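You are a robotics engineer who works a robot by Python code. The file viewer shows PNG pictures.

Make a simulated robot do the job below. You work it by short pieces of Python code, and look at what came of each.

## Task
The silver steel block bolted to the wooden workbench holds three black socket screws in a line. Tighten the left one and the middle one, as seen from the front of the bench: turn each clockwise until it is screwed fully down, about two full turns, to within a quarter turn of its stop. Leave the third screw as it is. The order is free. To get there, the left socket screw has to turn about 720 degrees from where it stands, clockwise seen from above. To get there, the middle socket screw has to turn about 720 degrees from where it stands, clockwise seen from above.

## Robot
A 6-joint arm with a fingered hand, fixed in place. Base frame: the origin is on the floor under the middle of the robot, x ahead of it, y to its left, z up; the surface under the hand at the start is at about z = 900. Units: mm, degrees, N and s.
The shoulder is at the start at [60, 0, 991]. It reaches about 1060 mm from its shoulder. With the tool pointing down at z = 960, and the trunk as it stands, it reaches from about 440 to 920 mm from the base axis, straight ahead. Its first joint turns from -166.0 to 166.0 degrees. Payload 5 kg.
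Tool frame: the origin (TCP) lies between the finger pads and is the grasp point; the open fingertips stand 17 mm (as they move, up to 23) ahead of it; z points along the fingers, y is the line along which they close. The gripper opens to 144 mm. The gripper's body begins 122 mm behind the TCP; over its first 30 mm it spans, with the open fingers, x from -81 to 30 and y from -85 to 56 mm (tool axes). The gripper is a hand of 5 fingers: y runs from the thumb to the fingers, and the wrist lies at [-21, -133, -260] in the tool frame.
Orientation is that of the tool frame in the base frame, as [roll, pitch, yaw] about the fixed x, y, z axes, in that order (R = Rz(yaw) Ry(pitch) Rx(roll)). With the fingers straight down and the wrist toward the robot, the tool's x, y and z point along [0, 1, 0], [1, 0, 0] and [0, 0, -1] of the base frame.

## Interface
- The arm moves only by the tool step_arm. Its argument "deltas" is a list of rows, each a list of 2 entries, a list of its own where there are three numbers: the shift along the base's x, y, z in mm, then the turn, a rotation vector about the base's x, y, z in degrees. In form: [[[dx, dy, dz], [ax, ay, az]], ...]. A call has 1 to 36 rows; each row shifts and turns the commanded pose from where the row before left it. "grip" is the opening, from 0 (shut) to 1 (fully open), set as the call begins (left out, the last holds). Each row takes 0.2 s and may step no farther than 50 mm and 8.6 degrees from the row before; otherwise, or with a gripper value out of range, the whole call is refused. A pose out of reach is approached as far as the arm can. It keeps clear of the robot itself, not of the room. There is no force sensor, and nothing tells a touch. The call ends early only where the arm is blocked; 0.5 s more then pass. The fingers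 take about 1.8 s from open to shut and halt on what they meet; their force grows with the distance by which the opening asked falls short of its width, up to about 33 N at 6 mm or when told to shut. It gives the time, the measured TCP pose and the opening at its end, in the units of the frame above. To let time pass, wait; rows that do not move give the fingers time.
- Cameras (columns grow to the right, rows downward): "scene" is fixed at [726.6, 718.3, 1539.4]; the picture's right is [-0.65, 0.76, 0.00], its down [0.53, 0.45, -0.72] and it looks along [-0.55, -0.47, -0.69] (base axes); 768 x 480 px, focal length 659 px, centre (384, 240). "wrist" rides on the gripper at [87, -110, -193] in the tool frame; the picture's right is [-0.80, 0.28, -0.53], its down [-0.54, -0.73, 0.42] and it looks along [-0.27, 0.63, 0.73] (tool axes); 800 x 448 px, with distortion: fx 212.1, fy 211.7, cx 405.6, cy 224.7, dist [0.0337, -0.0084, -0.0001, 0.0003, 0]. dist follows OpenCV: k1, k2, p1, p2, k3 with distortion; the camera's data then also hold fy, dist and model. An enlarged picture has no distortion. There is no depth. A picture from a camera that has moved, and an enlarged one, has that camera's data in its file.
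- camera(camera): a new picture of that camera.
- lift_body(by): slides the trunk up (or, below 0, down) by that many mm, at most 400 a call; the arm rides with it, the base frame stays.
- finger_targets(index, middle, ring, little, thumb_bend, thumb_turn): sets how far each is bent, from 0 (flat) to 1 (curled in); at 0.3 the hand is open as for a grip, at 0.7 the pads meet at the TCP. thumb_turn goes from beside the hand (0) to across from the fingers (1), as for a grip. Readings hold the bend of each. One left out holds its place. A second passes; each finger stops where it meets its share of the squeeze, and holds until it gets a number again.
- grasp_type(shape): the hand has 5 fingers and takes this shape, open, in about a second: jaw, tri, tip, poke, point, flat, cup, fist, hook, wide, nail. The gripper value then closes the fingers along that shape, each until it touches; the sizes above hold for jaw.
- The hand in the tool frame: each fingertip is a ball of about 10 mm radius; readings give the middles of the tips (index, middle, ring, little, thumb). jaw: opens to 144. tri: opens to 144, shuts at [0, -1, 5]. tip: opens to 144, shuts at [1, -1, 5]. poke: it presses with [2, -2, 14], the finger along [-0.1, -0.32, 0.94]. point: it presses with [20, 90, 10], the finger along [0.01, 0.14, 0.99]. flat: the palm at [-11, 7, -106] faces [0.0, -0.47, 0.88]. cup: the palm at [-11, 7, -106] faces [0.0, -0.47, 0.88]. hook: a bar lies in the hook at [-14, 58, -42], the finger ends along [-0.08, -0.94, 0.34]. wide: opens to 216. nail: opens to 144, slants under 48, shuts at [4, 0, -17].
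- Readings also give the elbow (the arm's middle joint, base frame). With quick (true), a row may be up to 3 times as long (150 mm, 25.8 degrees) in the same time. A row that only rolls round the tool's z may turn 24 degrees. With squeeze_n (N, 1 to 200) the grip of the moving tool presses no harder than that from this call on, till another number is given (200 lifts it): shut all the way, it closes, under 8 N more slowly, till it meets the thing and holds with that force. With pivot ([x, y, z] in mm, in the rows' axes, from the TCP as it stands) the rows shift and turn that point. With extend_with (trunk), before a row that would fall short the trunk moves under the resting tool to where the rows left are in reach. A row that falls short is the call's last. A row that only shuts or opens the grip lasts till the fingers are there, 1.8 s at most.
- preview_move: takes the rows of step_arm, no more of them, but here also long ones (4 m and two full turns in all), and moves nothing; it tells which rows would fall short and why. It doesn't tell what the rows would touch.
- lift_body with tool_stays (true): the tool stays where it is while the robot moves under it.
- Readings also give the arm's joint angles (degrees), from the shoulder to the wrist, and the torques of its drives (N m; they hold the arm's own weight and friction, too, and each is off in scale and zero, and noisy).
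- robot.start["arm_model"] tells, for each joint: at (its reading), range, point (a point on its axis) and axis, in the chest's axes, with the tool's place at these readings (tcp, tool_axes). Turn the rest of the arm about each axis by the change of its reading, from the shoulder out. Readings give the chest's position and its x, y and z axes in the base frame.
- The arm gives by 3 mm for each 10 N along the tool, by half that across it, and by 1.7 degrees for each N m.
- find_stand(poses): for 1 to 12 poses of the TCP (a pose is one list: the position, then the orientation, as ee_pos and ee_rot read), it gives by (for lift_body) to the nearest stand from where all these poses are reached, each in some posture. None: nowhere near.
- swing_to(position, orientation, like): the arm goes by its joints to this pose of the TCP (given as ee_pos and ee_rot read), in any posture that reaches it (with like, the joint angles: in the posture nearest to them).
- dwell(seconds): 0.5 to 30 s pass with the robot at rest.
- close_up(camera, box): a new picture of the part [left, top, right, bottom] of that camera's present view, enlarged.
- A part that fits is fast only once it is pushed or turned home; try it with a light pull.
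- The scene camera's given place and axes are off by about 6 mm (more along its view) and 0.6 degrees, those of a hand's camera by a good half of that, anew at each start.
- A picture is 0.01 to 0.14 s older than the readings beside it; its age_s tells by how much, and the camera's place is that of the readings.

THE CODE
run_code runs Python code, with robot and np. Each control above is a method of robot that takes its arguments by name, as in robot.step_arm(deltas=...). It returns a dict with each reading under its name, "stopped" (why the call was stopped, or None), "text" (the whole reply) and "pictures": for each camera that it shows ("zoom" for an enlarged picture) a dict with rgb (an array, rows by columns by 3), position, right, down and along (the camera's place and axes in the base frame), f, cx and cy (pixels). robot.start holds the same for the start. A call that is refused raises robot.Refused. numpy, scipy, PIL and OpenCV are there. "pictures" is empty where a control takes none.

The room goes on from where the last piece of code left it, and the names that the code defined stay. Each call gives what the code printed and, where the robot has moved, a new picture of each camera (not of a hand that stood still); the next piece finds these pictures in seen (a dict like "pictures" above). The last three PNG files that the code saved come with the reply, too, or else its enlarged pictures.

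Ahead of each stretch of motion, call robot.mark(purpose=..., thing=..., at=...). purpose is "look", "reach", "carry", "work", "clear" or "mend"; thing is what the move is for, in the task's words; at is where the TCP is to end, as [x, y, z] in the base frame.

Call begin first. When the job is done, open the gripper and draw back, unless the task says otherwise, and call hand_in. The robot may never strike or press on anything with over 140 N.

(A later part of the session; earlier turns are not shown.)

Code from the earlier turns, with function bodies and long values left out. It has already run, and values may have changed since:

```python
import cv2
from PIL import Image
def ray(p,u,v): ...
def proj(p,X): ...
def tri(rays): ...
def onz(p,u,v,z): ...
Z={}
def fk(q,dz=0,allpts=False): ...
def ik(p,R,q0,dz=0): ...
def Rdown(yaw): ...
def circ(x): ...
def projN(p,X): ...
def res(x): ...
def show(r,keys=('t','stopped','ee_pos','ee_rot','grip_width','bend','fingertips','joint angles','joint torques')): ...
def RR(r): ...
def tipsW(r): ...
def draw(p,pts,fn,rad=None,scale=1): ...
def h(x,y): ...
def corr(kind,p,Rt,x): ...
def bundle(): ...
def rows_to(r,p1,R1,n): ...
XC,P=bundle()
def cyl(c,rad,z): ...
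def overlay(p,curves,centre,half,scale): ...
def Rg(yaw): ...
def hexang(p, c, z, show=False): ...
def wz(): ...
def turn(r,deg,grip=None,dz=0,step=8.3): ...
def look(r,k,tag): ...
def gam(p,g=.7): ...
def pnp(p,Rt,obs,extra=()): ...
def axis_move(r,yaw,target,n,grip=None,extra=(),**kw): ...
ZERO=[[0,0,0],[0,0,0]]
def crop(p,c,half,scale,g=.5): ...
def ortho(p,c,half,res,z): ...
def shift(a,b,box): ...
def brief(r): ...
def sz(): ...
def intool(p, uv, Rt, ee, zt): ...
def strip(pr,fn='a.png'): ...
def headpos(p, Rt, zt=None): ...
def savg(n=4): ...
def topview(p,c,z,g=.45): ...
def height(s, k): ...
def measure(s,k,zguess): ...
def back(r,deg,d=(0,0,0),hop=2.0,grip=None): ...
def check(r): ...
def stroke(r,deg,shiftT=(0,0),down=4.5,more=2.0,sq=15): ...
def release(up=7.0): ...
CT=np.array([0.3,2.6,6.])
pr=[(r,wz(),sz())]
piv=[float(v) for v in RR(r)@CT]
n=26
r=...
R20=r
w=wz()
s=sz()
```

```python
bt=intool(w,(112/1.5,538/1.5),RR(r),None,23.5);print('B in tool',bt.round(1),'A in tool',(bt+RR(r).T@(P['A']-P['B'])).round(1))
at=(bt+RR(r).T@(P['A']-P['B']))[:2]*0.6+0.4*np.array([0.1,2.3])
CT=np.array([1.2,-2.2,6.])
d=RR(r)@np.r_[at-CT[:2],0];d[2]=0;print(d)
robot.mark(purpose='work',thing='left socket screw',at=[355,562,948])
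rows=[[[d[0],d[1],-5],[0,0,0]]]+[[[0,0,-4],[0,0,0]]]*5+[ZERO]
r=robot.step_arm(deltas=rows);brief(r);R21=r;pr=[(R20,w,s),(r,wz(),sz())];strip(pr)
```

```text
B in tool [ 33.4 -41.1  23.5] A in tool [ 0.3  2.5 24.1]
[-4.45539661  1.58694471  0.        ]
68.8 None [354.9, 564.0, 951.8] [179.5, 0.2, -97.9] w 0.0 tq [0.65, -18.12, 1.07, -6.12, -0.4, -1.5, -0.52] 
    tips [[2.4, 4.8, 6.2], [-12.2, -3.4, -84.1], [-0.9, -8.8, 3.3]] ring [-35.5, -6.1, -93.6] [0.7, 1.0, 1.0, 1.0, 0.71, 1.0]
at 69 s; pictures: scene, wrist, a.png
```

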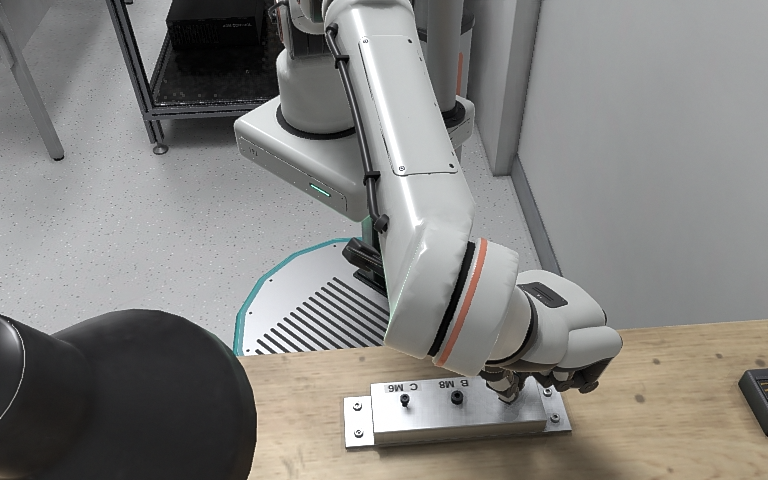

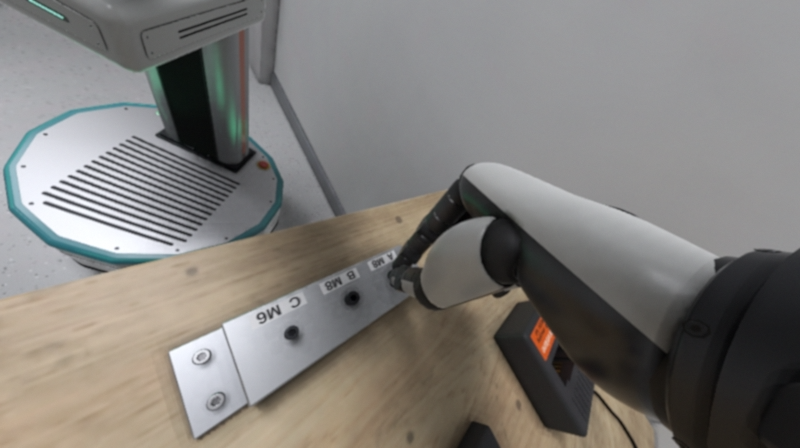

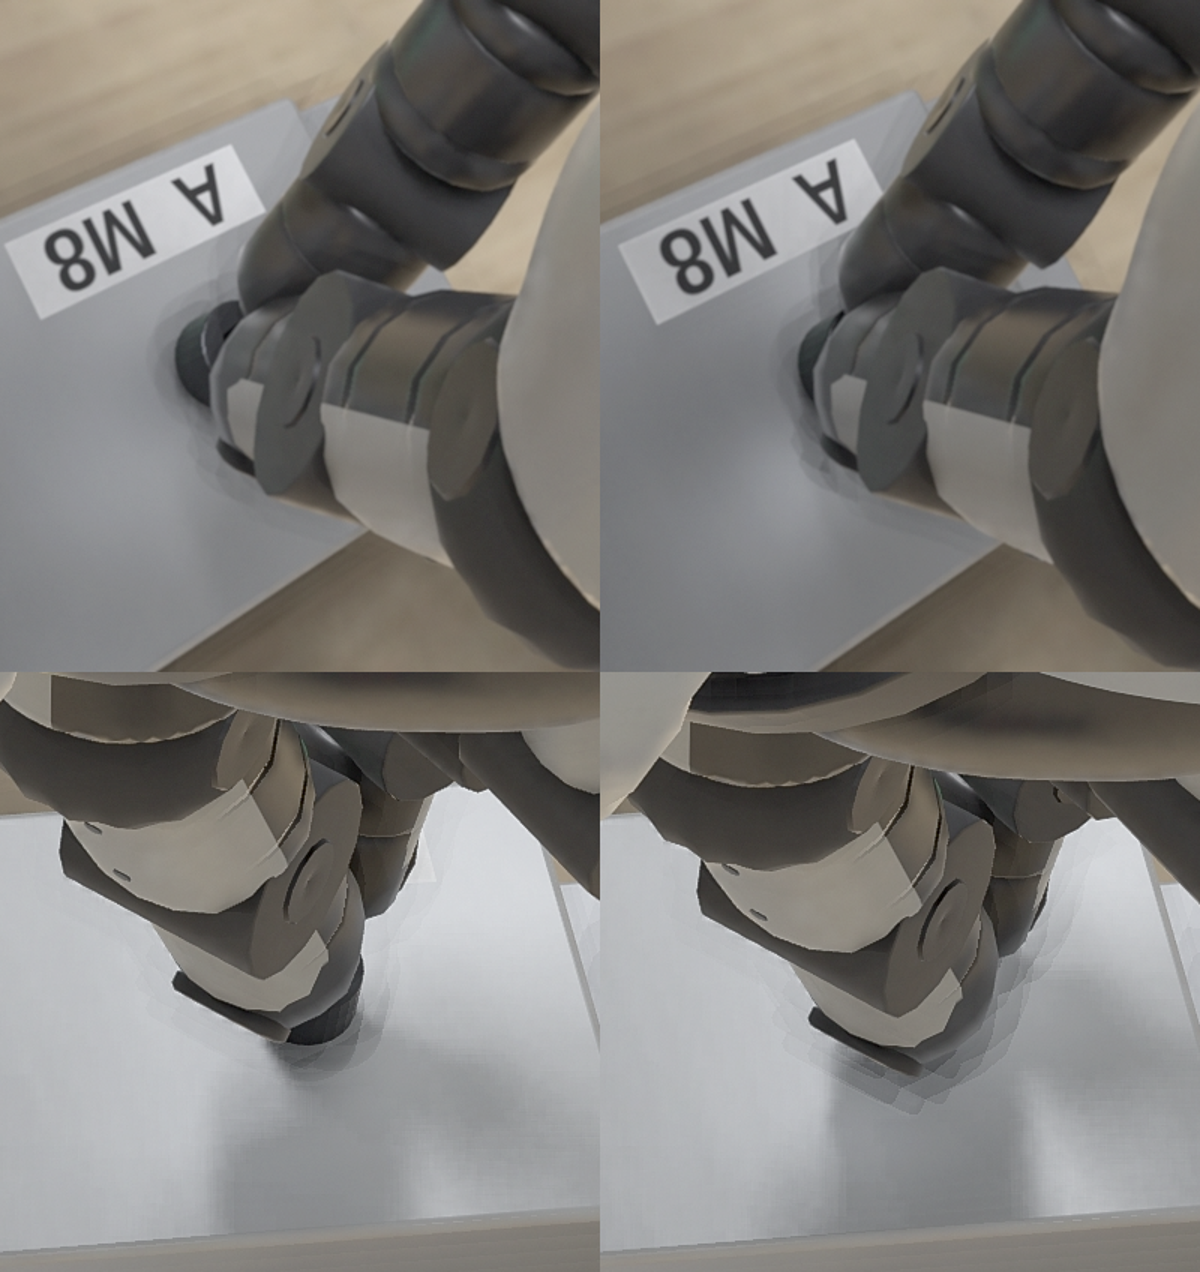

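```python
n=29
rows=[[[0,0,-2.5],[0,0,0]]]*2+[[[0,0,-0.7/n],[0,0,-246/n]]]*n
r=robot.step_arm(deltas=rows,pivot=[float(v) for v in RR(r)@CT]);brief(r);R22=r;pr=[(r,wz(),savg())]
r=robot.step_arm(deltas=[[[0,0,14],[0,0,0]]]*2);brief(r);R23=r;pr.append((r,wz(),savg()));strip(pr)
im=measure(pr[-1][2],'A',1.5)
```

```text
75.6 None [358.4, 556.2, 949.6] [179.3, -0.9, 16.5] w 0.0 tq [-2.3, -16.31, 0.31, -8.15, 2.45, -0.2, -0.63] 
    tips [[4.1, -2.4, 2.9], [-11.9, -2.7, -83.0], [-8.6, -1.4, 0.0]] ring [-35.5, -6.1, -93.6] [0.72, 1.0, 1.0, 1.0, 0.72, 1.0]
77.2 None [356.3, 558.1, 961.6] [179.3, 0.1, 16.4] w 0.0 tq [1.45, -35.11, 0.98, -15.18, -1.19, -0.53, 0.15] 
    tips [[5.9, -3.6, 3.1], [-11.9, -2.7, -83.0], [-8.4, 0.6, -0.2]] ring [-34.3, -5.5, -93.0] [0.72, 1.0, 1.0, 1.0, 0.71, 1.0]
A drop mm (top, bottom edge) [1.3  1.27] => deg [374. 366.] hex (np.float32(6.007358), np.float64(21.0), array([-0.2, -2. ])) turned mod 60: 25.0
at 77 s; pictures: scene, wrist, a.png
```

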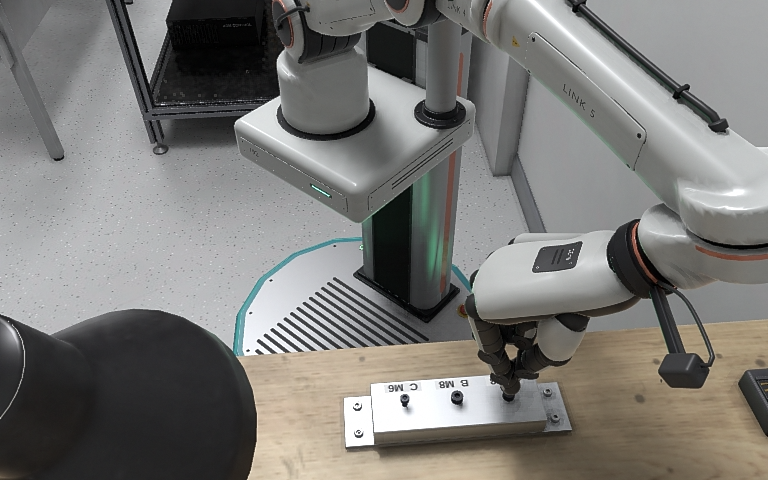

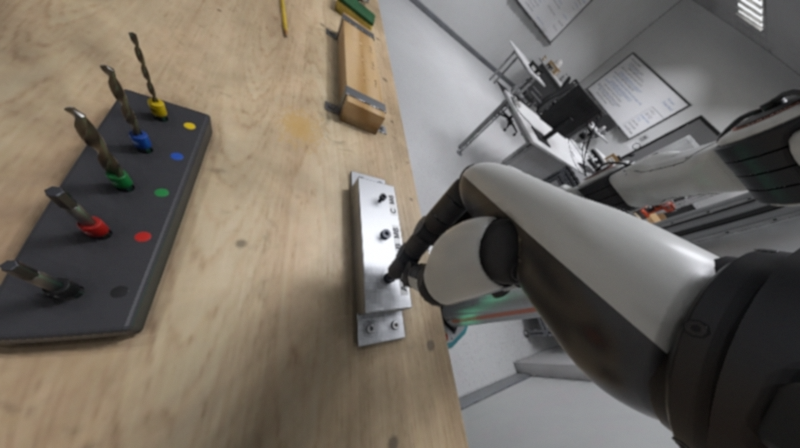

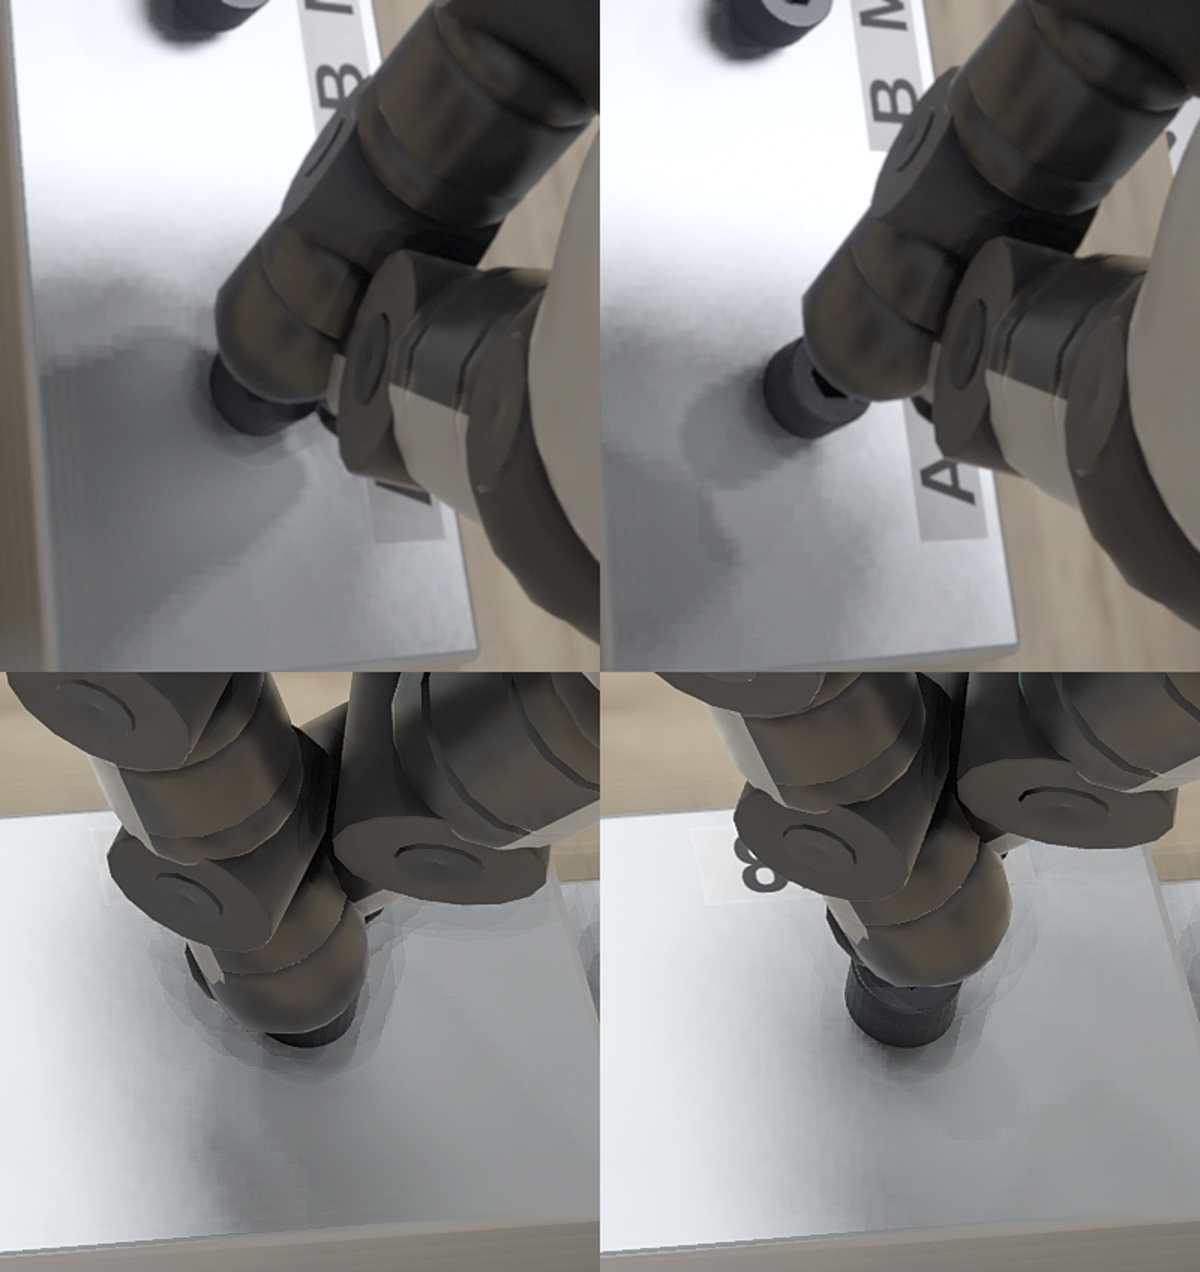

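```python
robot.mark(purpose='mend',thing='left socket screw',at=[357,562,965])
r=robot.step_arm(deltas=[[[0,0,5],[0,0,8.5]]]*2,pivot=[float(v) for v in RR(r)@CT]);brief(r)
r=robot.grasp_type(shape='poke');brief(r);print(r['fingertips']);R24=r
w=wz();s=savg();strip([(r,w,s)]);im=measure(s,'A',1.3);Image.fromarray(im).save('c.png')
draw(gam(corr('w',w,RR(r),XC)),list(tipsW(r)[[0,4]]),'b.png',10,scale=1.5)
```

```text
78.8 None [356.2, 559.2, 971.1] [179.2, 0.0, 33.5] w 0.0 tq [1.37, -32.46, 1.04, -15.81, -1.5, -0.33, 0.15] 
    tips [[5.9, -3.6, 3.1], [-11.9, -2.7, -83.0], [-8.4, 0.6, -0.2]] ring [-34.3, -5.5, -93.0] [0.72, 1.0, 1.0, 1.0, 0.71, 1.0]
80.4 None [356.0, 559.6, 971.1] [179.2, 0.1, 33.5] w 0.0 tq [1.45, -33.32, 0.67, -15.0, -1.47, -0.43, 0.17] 
    tips [[3.2, 3.7, 4.7], [-13.4, -5.3, -64.1], [14.6, -2.2, -54.7]] ring [-35.8, -9.6, -71.0] [0.7, 0.92, 0.92, 0.93, 1.0, 0.95]
[[3.2, 3.7, 4.7], [-13.4, -5.3, -64.1], [-35.8, -9.6, -71.0], [-54.0, -13.6, -80.3], [14.6, -2.2, -54.7]]
A drop mm (top, bottom edge) [1.52 1.05] => deg [438. 302.] hex (np.float32(38.907528), np.float64(43.0), array([0. , 0.2])) turned mod 60: 3.0
at 80 s; pictures: scene, wrist, a.png, c.png, b.png
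```

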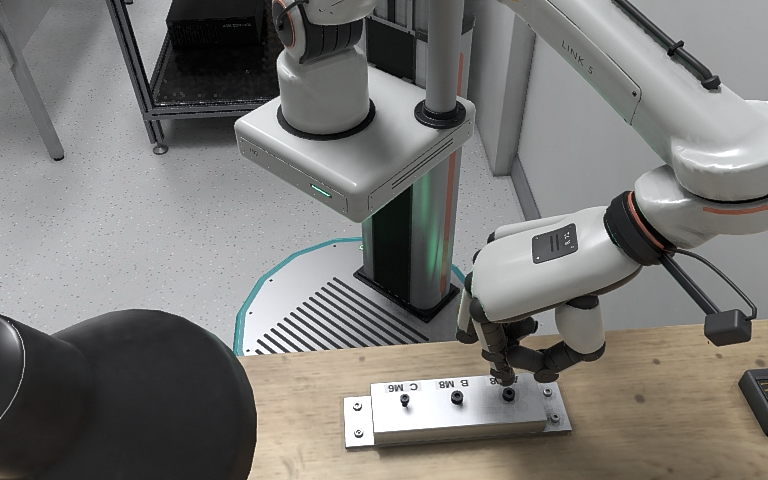

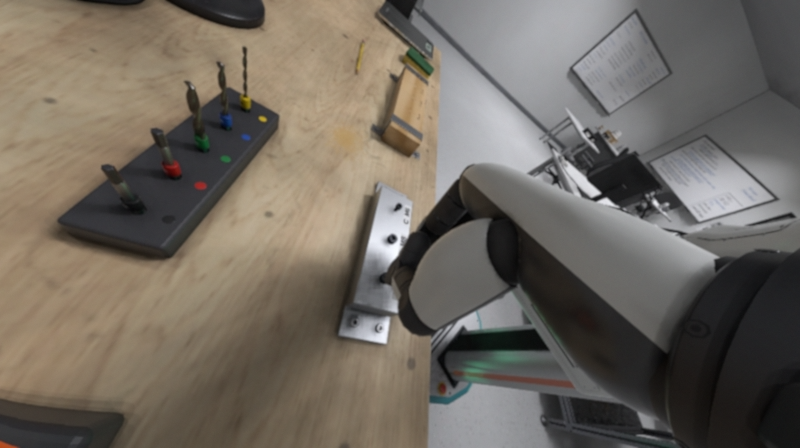

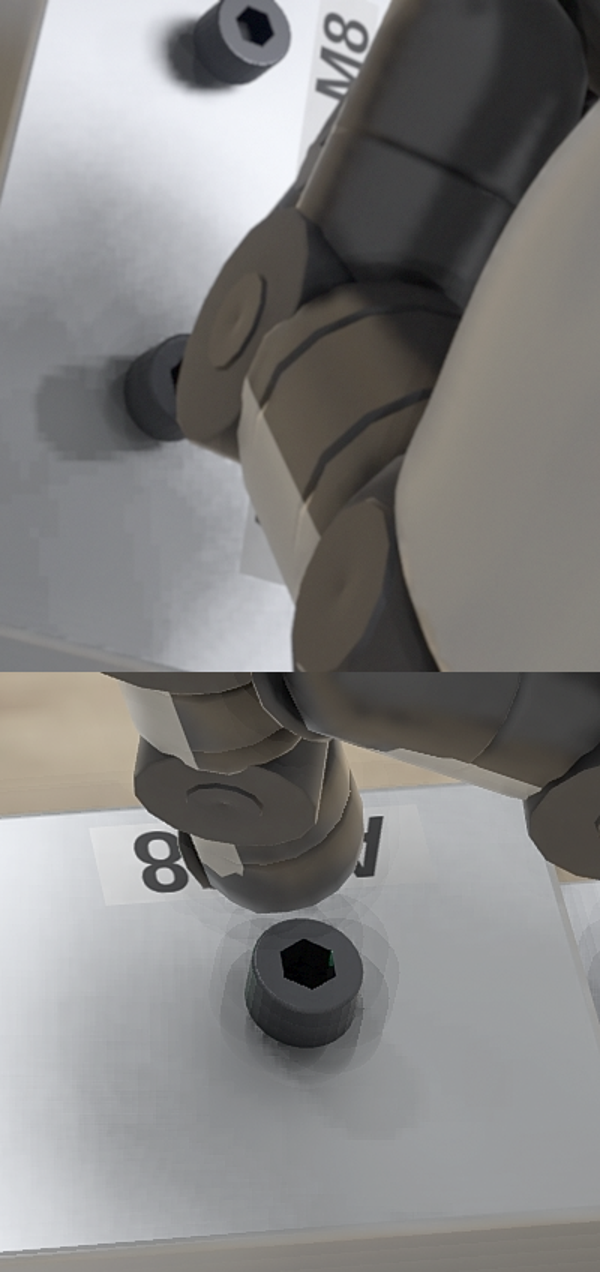

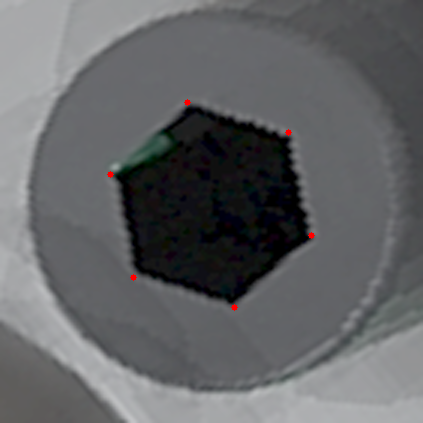

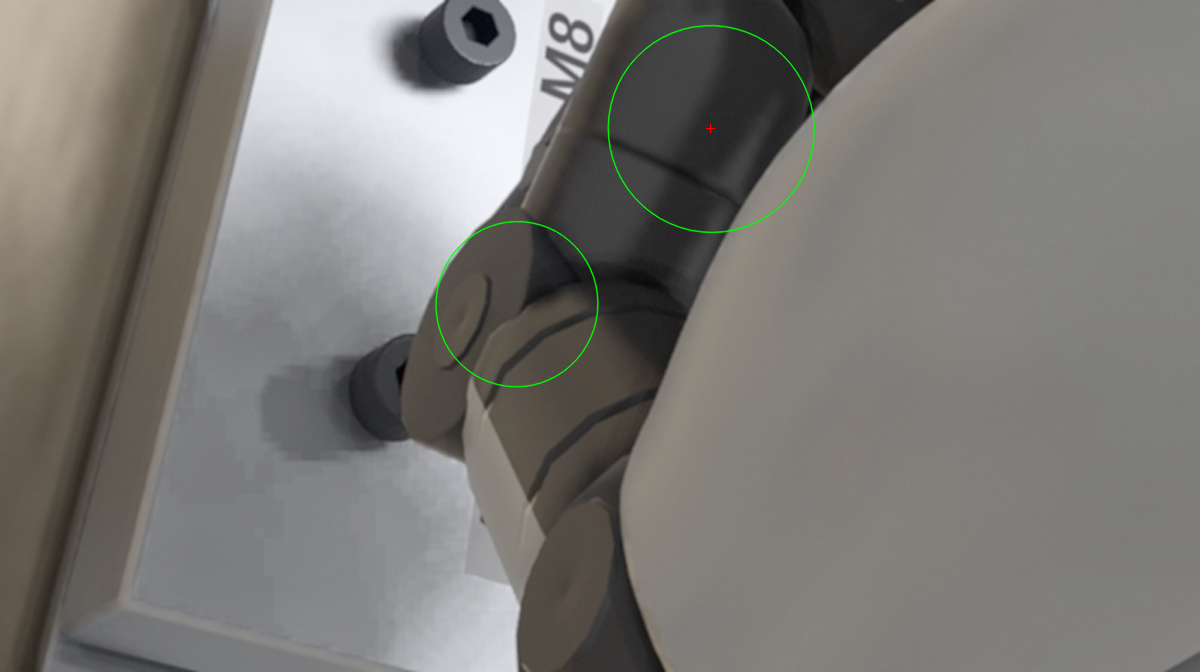

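```python
bt=intool(w,(480/1.5,26/1.5),RR(r),None,30.3);at=bt+RR(r).T@(P['A']-P['B']);print('A in tool',at.round(1),'by reading',(RR(r).T@(np.array([357,562,940])-r['ee_pos'])).round(1))
scx=corr('s',s,None,XC);print('ball by scene at z 966.3',onz(scx,489,108,966.3).round(1),'by reading',tipsW(r)[0].round(1))
CTo=CT.copy();CT=np.array([3.1,2.8,4.8])
d=RR(r)@(CTo-CT)+[0.4,0.3,0];d[2]=0
robot.mark(purpose='reach',thing='left socket screw',at=[360,565,959])
n=27
rows=[[[d[0]/n,d[1]/n,0 if i<n-6 else -2],[0,0,228.5/n]] for i in range(n)]
r=robot.step_arm(deltas=rows,pivot=[float(v) for v in RR(r)@CT]);brief(r);R25=r
w=wz();s=sz();strip([(r,w,s)]);print('ball',tipsW(r)[0].round(1))
```

```text
A in tool [ 3.2 -2.1 29.6] by reading [ 2.2 -1.9 31.1]
ball by scene at z 966.3 [361.2 556.7 966.3] by reading [360.7 558.2 966.4]
86.4 None [362.0, 563.9, 959.4] [179.2, 0.5, -98.1] w 0.0 tq [0.38, -34.58, 0.31, -15.08, 1.35, 1.58, 0.05] 
    tips [[2.4, 1.2, 5.0], [-14.2, -5.3, -66.7], [8.2, -4.5, -58.5]] ring [-35.9, -9.7, -78.0] [0.71, 0.93, 0.95, 0.96, 1.0, 1.0]
ball [360.4 561.7 954.4]
at 86 s; pictures: scene, wrist, a.png
```

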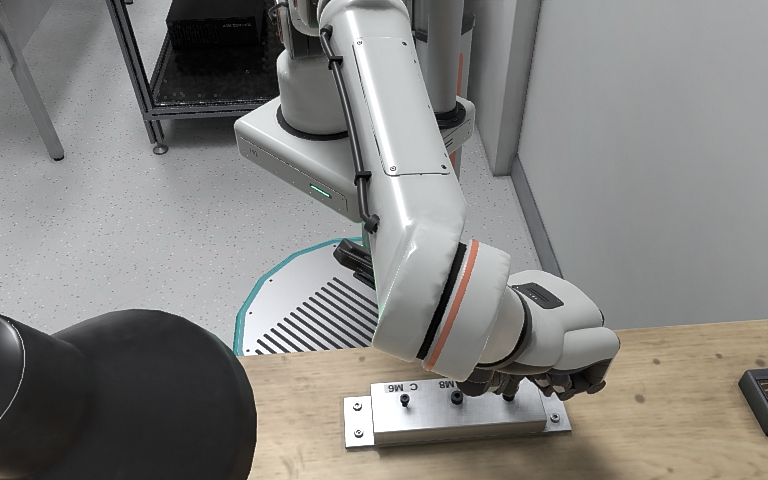

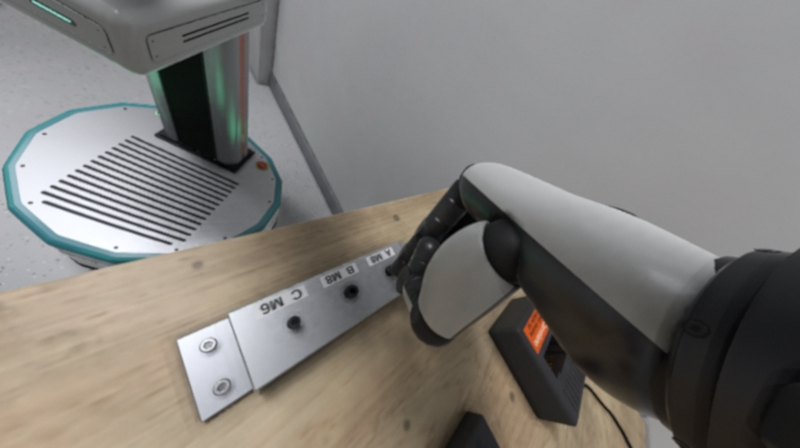

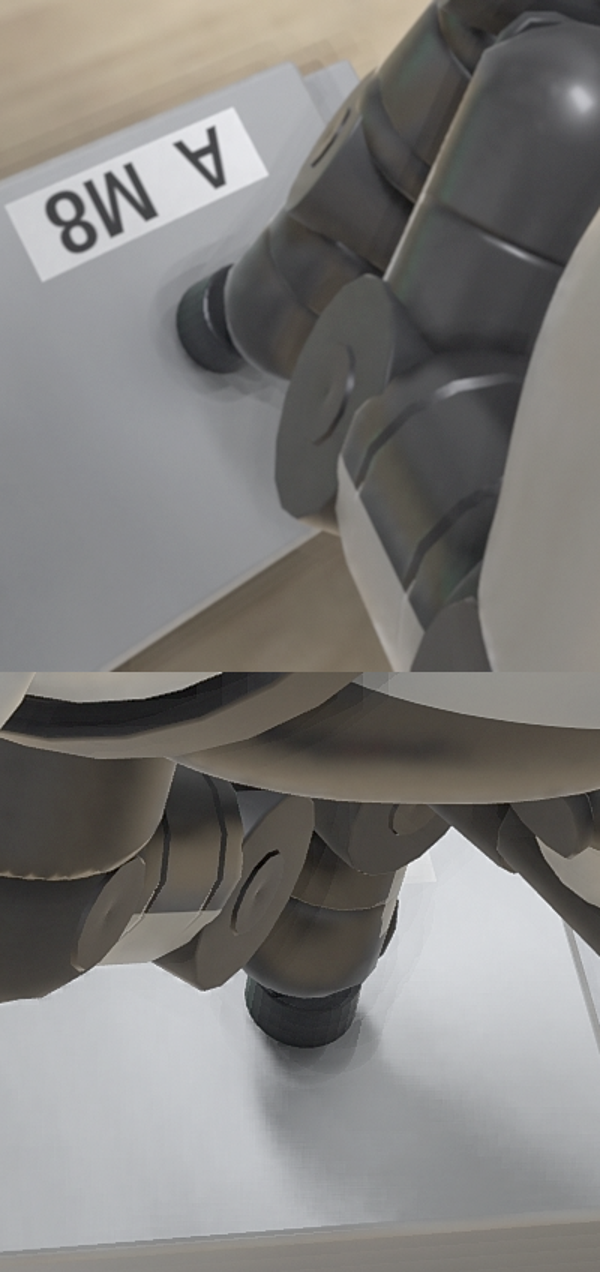

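```python
def circle_ball(p,pts_,R=9.6):
    # direction of a ball's centre from points on its outline
    D=np.array([ray(p,*q)[1] for q in pts_]);n=np.linalg.lstsq(D,np.ones(len(D)),rcond=None)[0];return n/np.linalg.norm(n),np.degrees(np.arccos(1/np.linalg.norm(n)))
ball_t=intool(w,(354,200),RR(r),None,5.0);print('ball in tool',ball_t.round(1))
for z in (18.5,19.5,20.5):print('head in tool',intool(w,(314,207),RR(r),None,z).round(1))
def hexfind(p,c,rad=25):
    G=cv2.blur(p['rgb'].astype(np.float32).mean(2),(19,19));x0,y0=int(c[0]-rad),int(c[1]-rad)
    sub=G[y0:y0+2*rad,x0:x0+2*rad];y,x=np.unravel_index(sub.argmin(),sub.shape);return x+x0,y+y0
uB=hexfind(w,proj(corr('w',w,RR(r),XC),P['B']));print(uB,(intool(w,uB,RR(r),None,18.5)+RR(r).T@(P['A']-P['B'])).round(1))
scx=corr('s',s,None,XC);print('ball by scene',[onz(scx,510,166,z).round(1) for z in (953.5,954.5,955.5)],P['A'])
draw(gam(scx),[onz(scx,510,166,954.5)],'a.png',9.6,scale=2)
wcx=corr('w',w,RR(r),XC);draw(gam(wcx),[onz(wcx,354,200,954.5)],'b.png',9.6,scale=2)
```

```text
ball in tool [2.7 2.2 5. ]
head in tool [ 4.5  4.  18.5]
head in tool [ 4.1  4.6 19.5]
head in tool [ 3.7  5.1 20.5]
(np.int64(78), np.int64(327)) [ 3.9  6.4 19.4]
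ball by scene [array([360.6, 562.3, 953.5]), array([361.2, 562.6, 954.5]), array([361.9, 562.9, 955.5])] [357.57936416 561.06248575 941.27357859]
at 86 s; pictures: a.png, b.png
```

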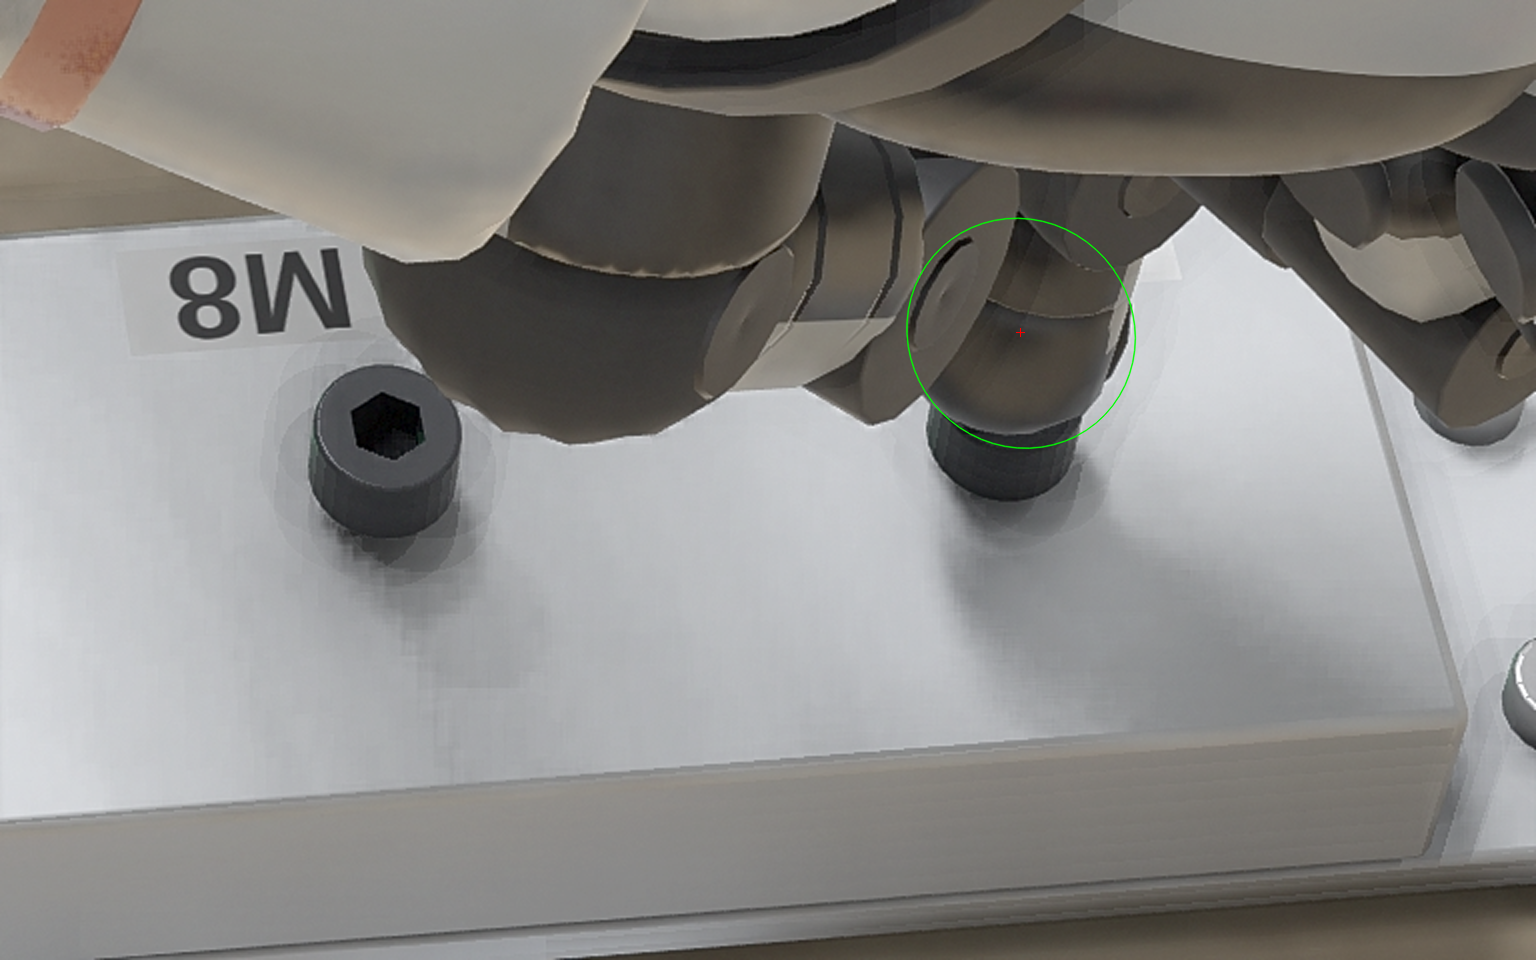

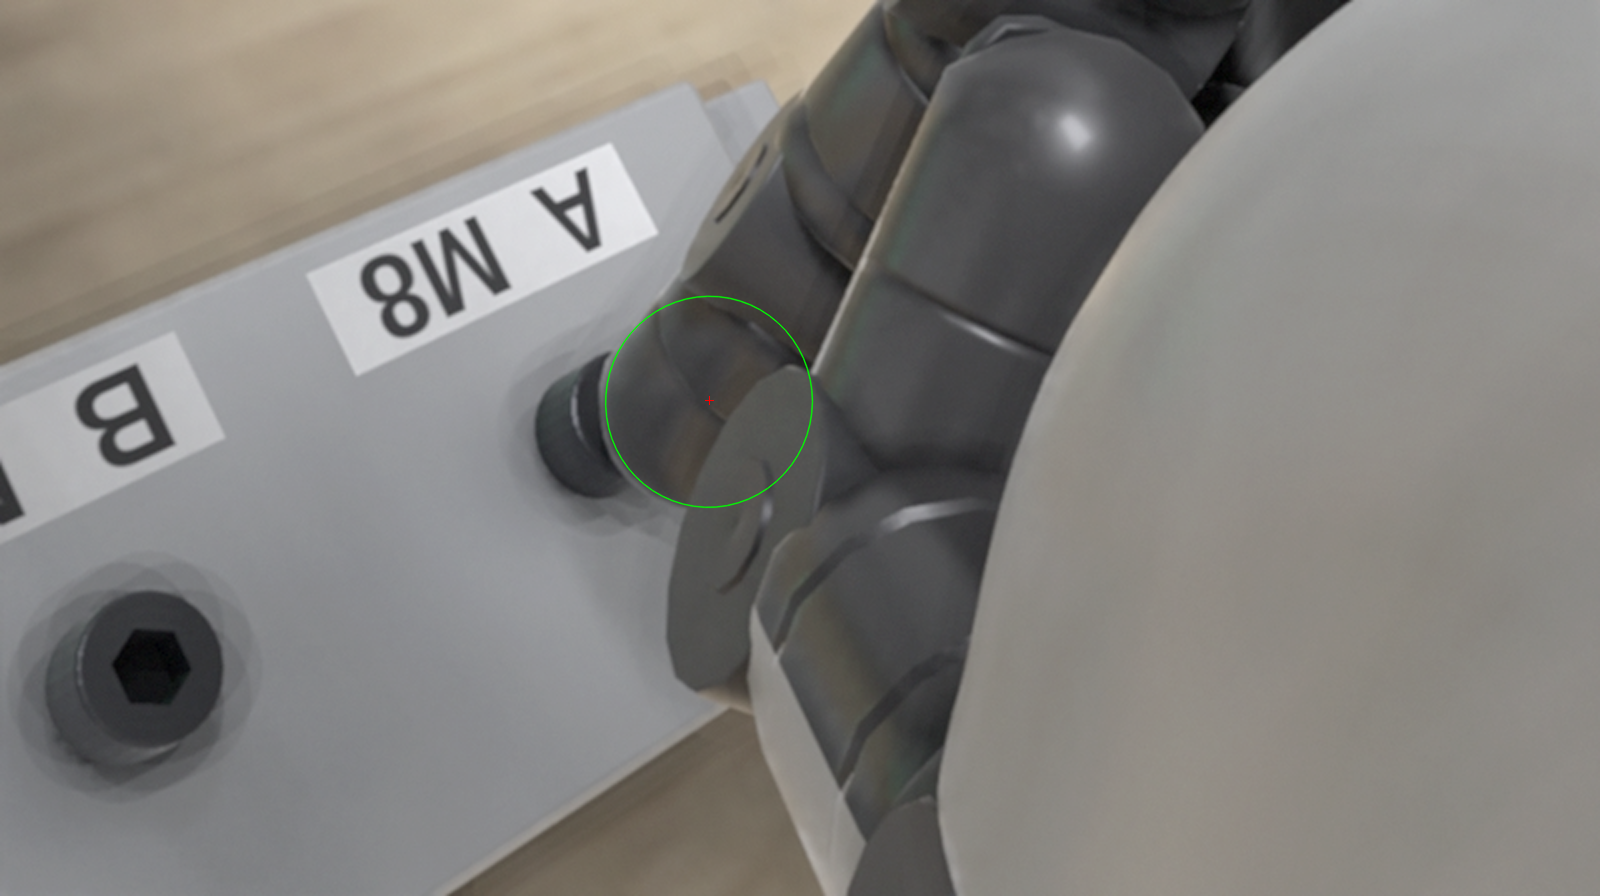

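```python
CT=np.array([2.8,1.6,5.0])
d=RR(r)@[1.0,3.0,0]
robot.mark(purpose='work',thing='left socket screw',at=[359,563,950])
rows=[[[d[0],d[1],-2],[0,0,0]]]+[[[0,0,-4.5],[0,0,0]]]*6
r=robot.step_arm(deltas=rows);brief(r);R26=r;print('ball',tipsW(r)[0].round(1))
pr=[(R25,w,s),(r,wz(),sz())];strip(pr)
```

```text
88.3 None [354.9, 565.1, 952.3] [178.7, 0.1, -98.3] w 0.0 tq [2.39, -10.24, 1.18, -2.15, -2.72, -4.89, -1.09] 
    tips [[4.1, -5.0, 2.9], [-14.2, -5.3, -66.7], [9.0, -5.0, -58.2]] ring [-35.9, -9.7, -78.0] [0.72, 0.93, 0.95, 0.96, 1.0, 1.0]
ball [359.2 560.3 949.3]
at 88 s; pictures: scene, wrist, a.png
```

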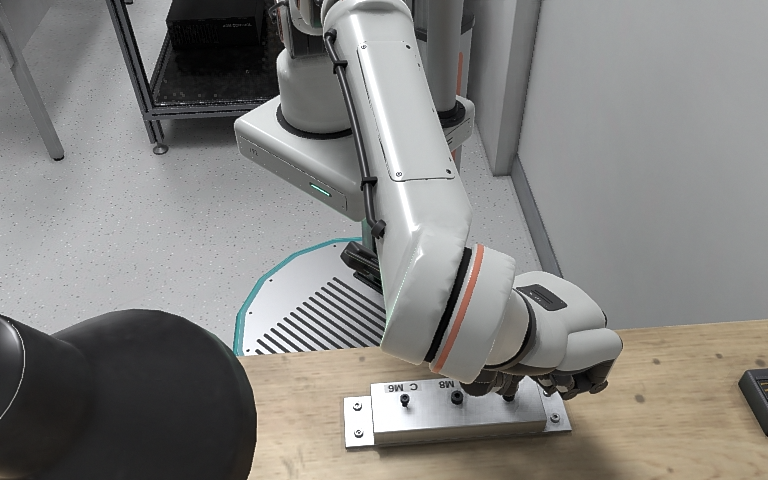

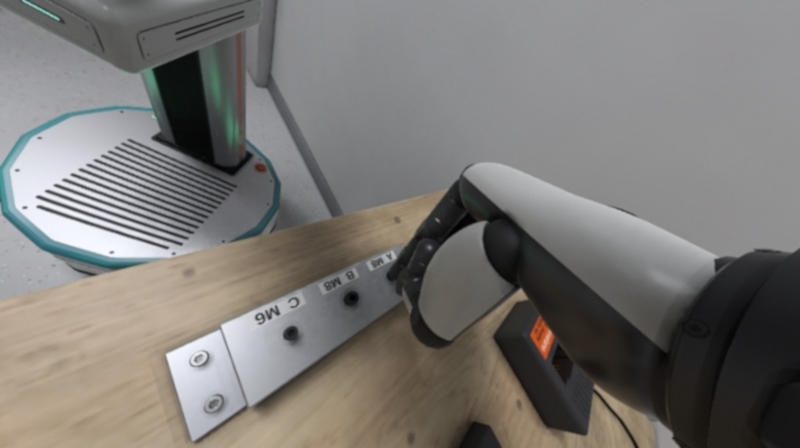

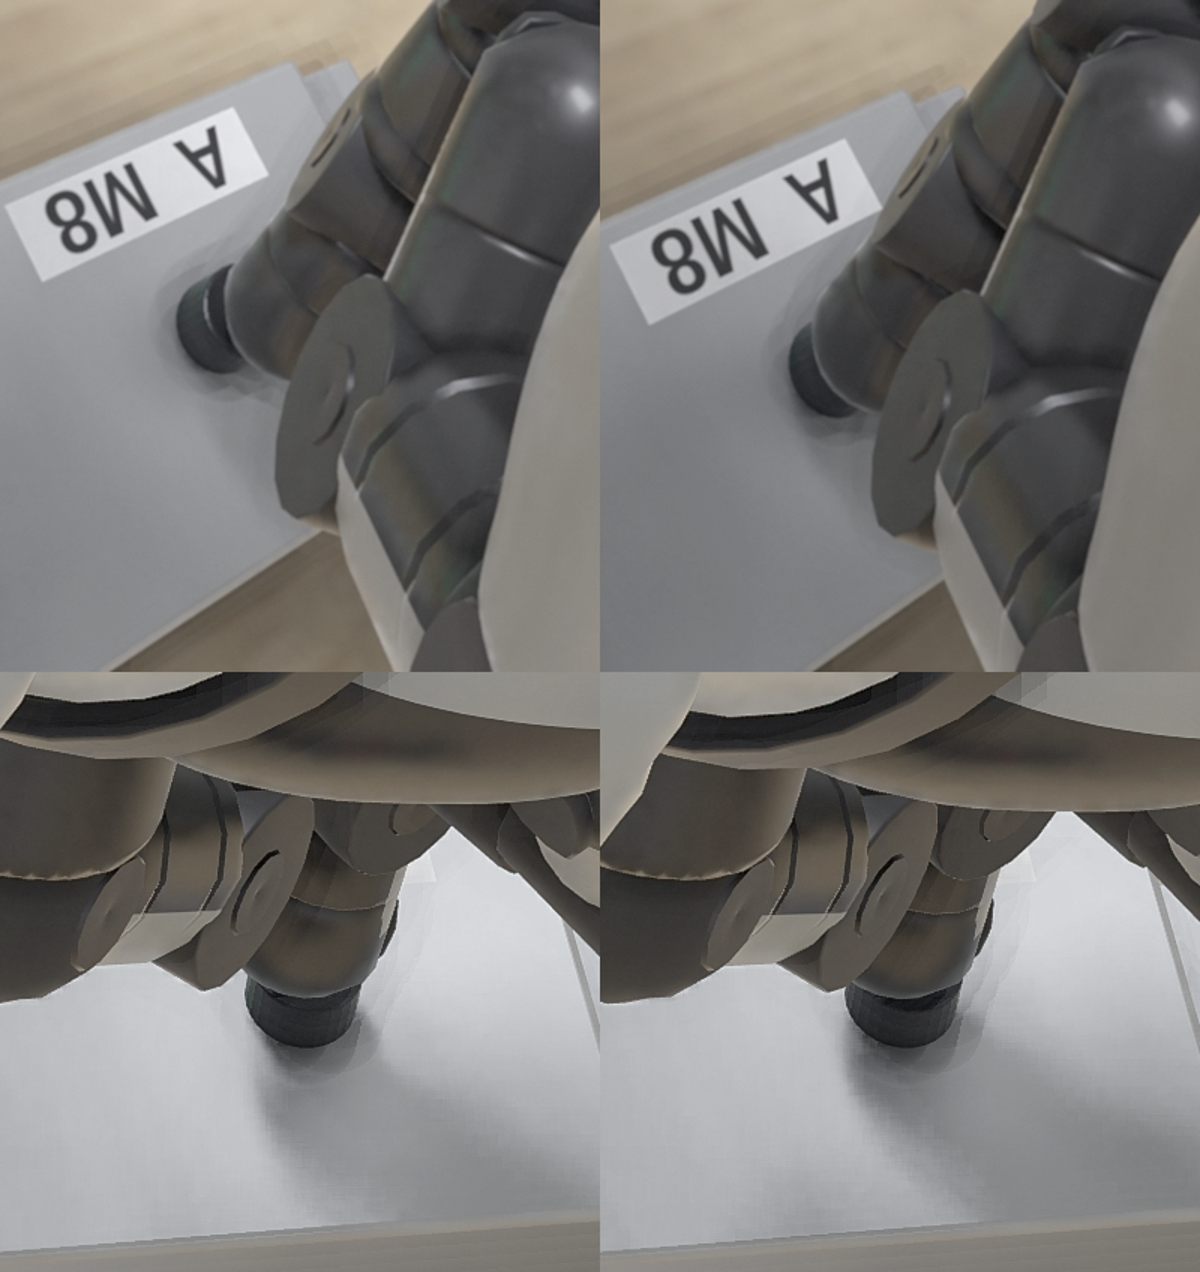

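```python
n=29
rows=[[[0,0,-4],[0,0,0]]]+[[[0,0,-0.8/n],[0,0,-246/n]]]*n
r=robot.step_arm(deltas=rows,pivot=[float(v) for v in RR(r)@CT]);brief(r);R27=r;print('ball',tipsW(r)[0].round(1));pr=[(r,wz(),savg())]
r=robot.step_arm(deltas=[[[0,0,17],[0,0,0]]]*2);brief(r);R28=r;print('ball',tipsW(r)[0].round(1));pr.append((r,wz(),savg()));strip(pr)
im=measure(pr[-1][2],'A',2.0)
Image.fromarray(np.hstack([crop(p,(505,200),55,5) for p in (Z['sAB'],R24 and s,pr[-1][2])])).save('b.png')
```

```text
95.4 None [347.9, 569.0, 944.3] [179.8, -0.8, 16.5] w 0.0 tq [11.64, -12.07, 1.17, 2.59, -2.46, -0.44, 0.37] 
    tips [[3.8, -7.5, 1.7], [-14.2, -5.3, -66.7], [8.6, -5.1, -57.9]] ring [-35.9, -9.7, -78.0] [0.73, 0.93, 0.95, 0.96, 1.0, 1.0]
ball [349.4 577.3 942.6]
96.4 None [352.5, 561.8, 960.9] [179.0, 0.1, 16.0] w 0.0 tq [1.64, -35.21, 0.14, -14.67, -1.29, -0.59, 0.12] 
    tips [[2.1, 6.1, 5.7], [-14.2, -5.3, -66.7], [8.6, -5.1, -57.9]] ring [-35.9, -9.7, -78.0] [0.67, 0.93, 0.95, 0.96, 1.0, 1.0]
ball [356.2 556.4 955.3]
A drop mm (top, bottom edge) [1.61 1.08] => deg [464. 311.] hex (np.float32(24.987959), np.float64(17.0), array([-0.4,  0.2])) turned mod 60: 29.0
at 96 s; pictures: scene, wrist, a.png, b.png
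```

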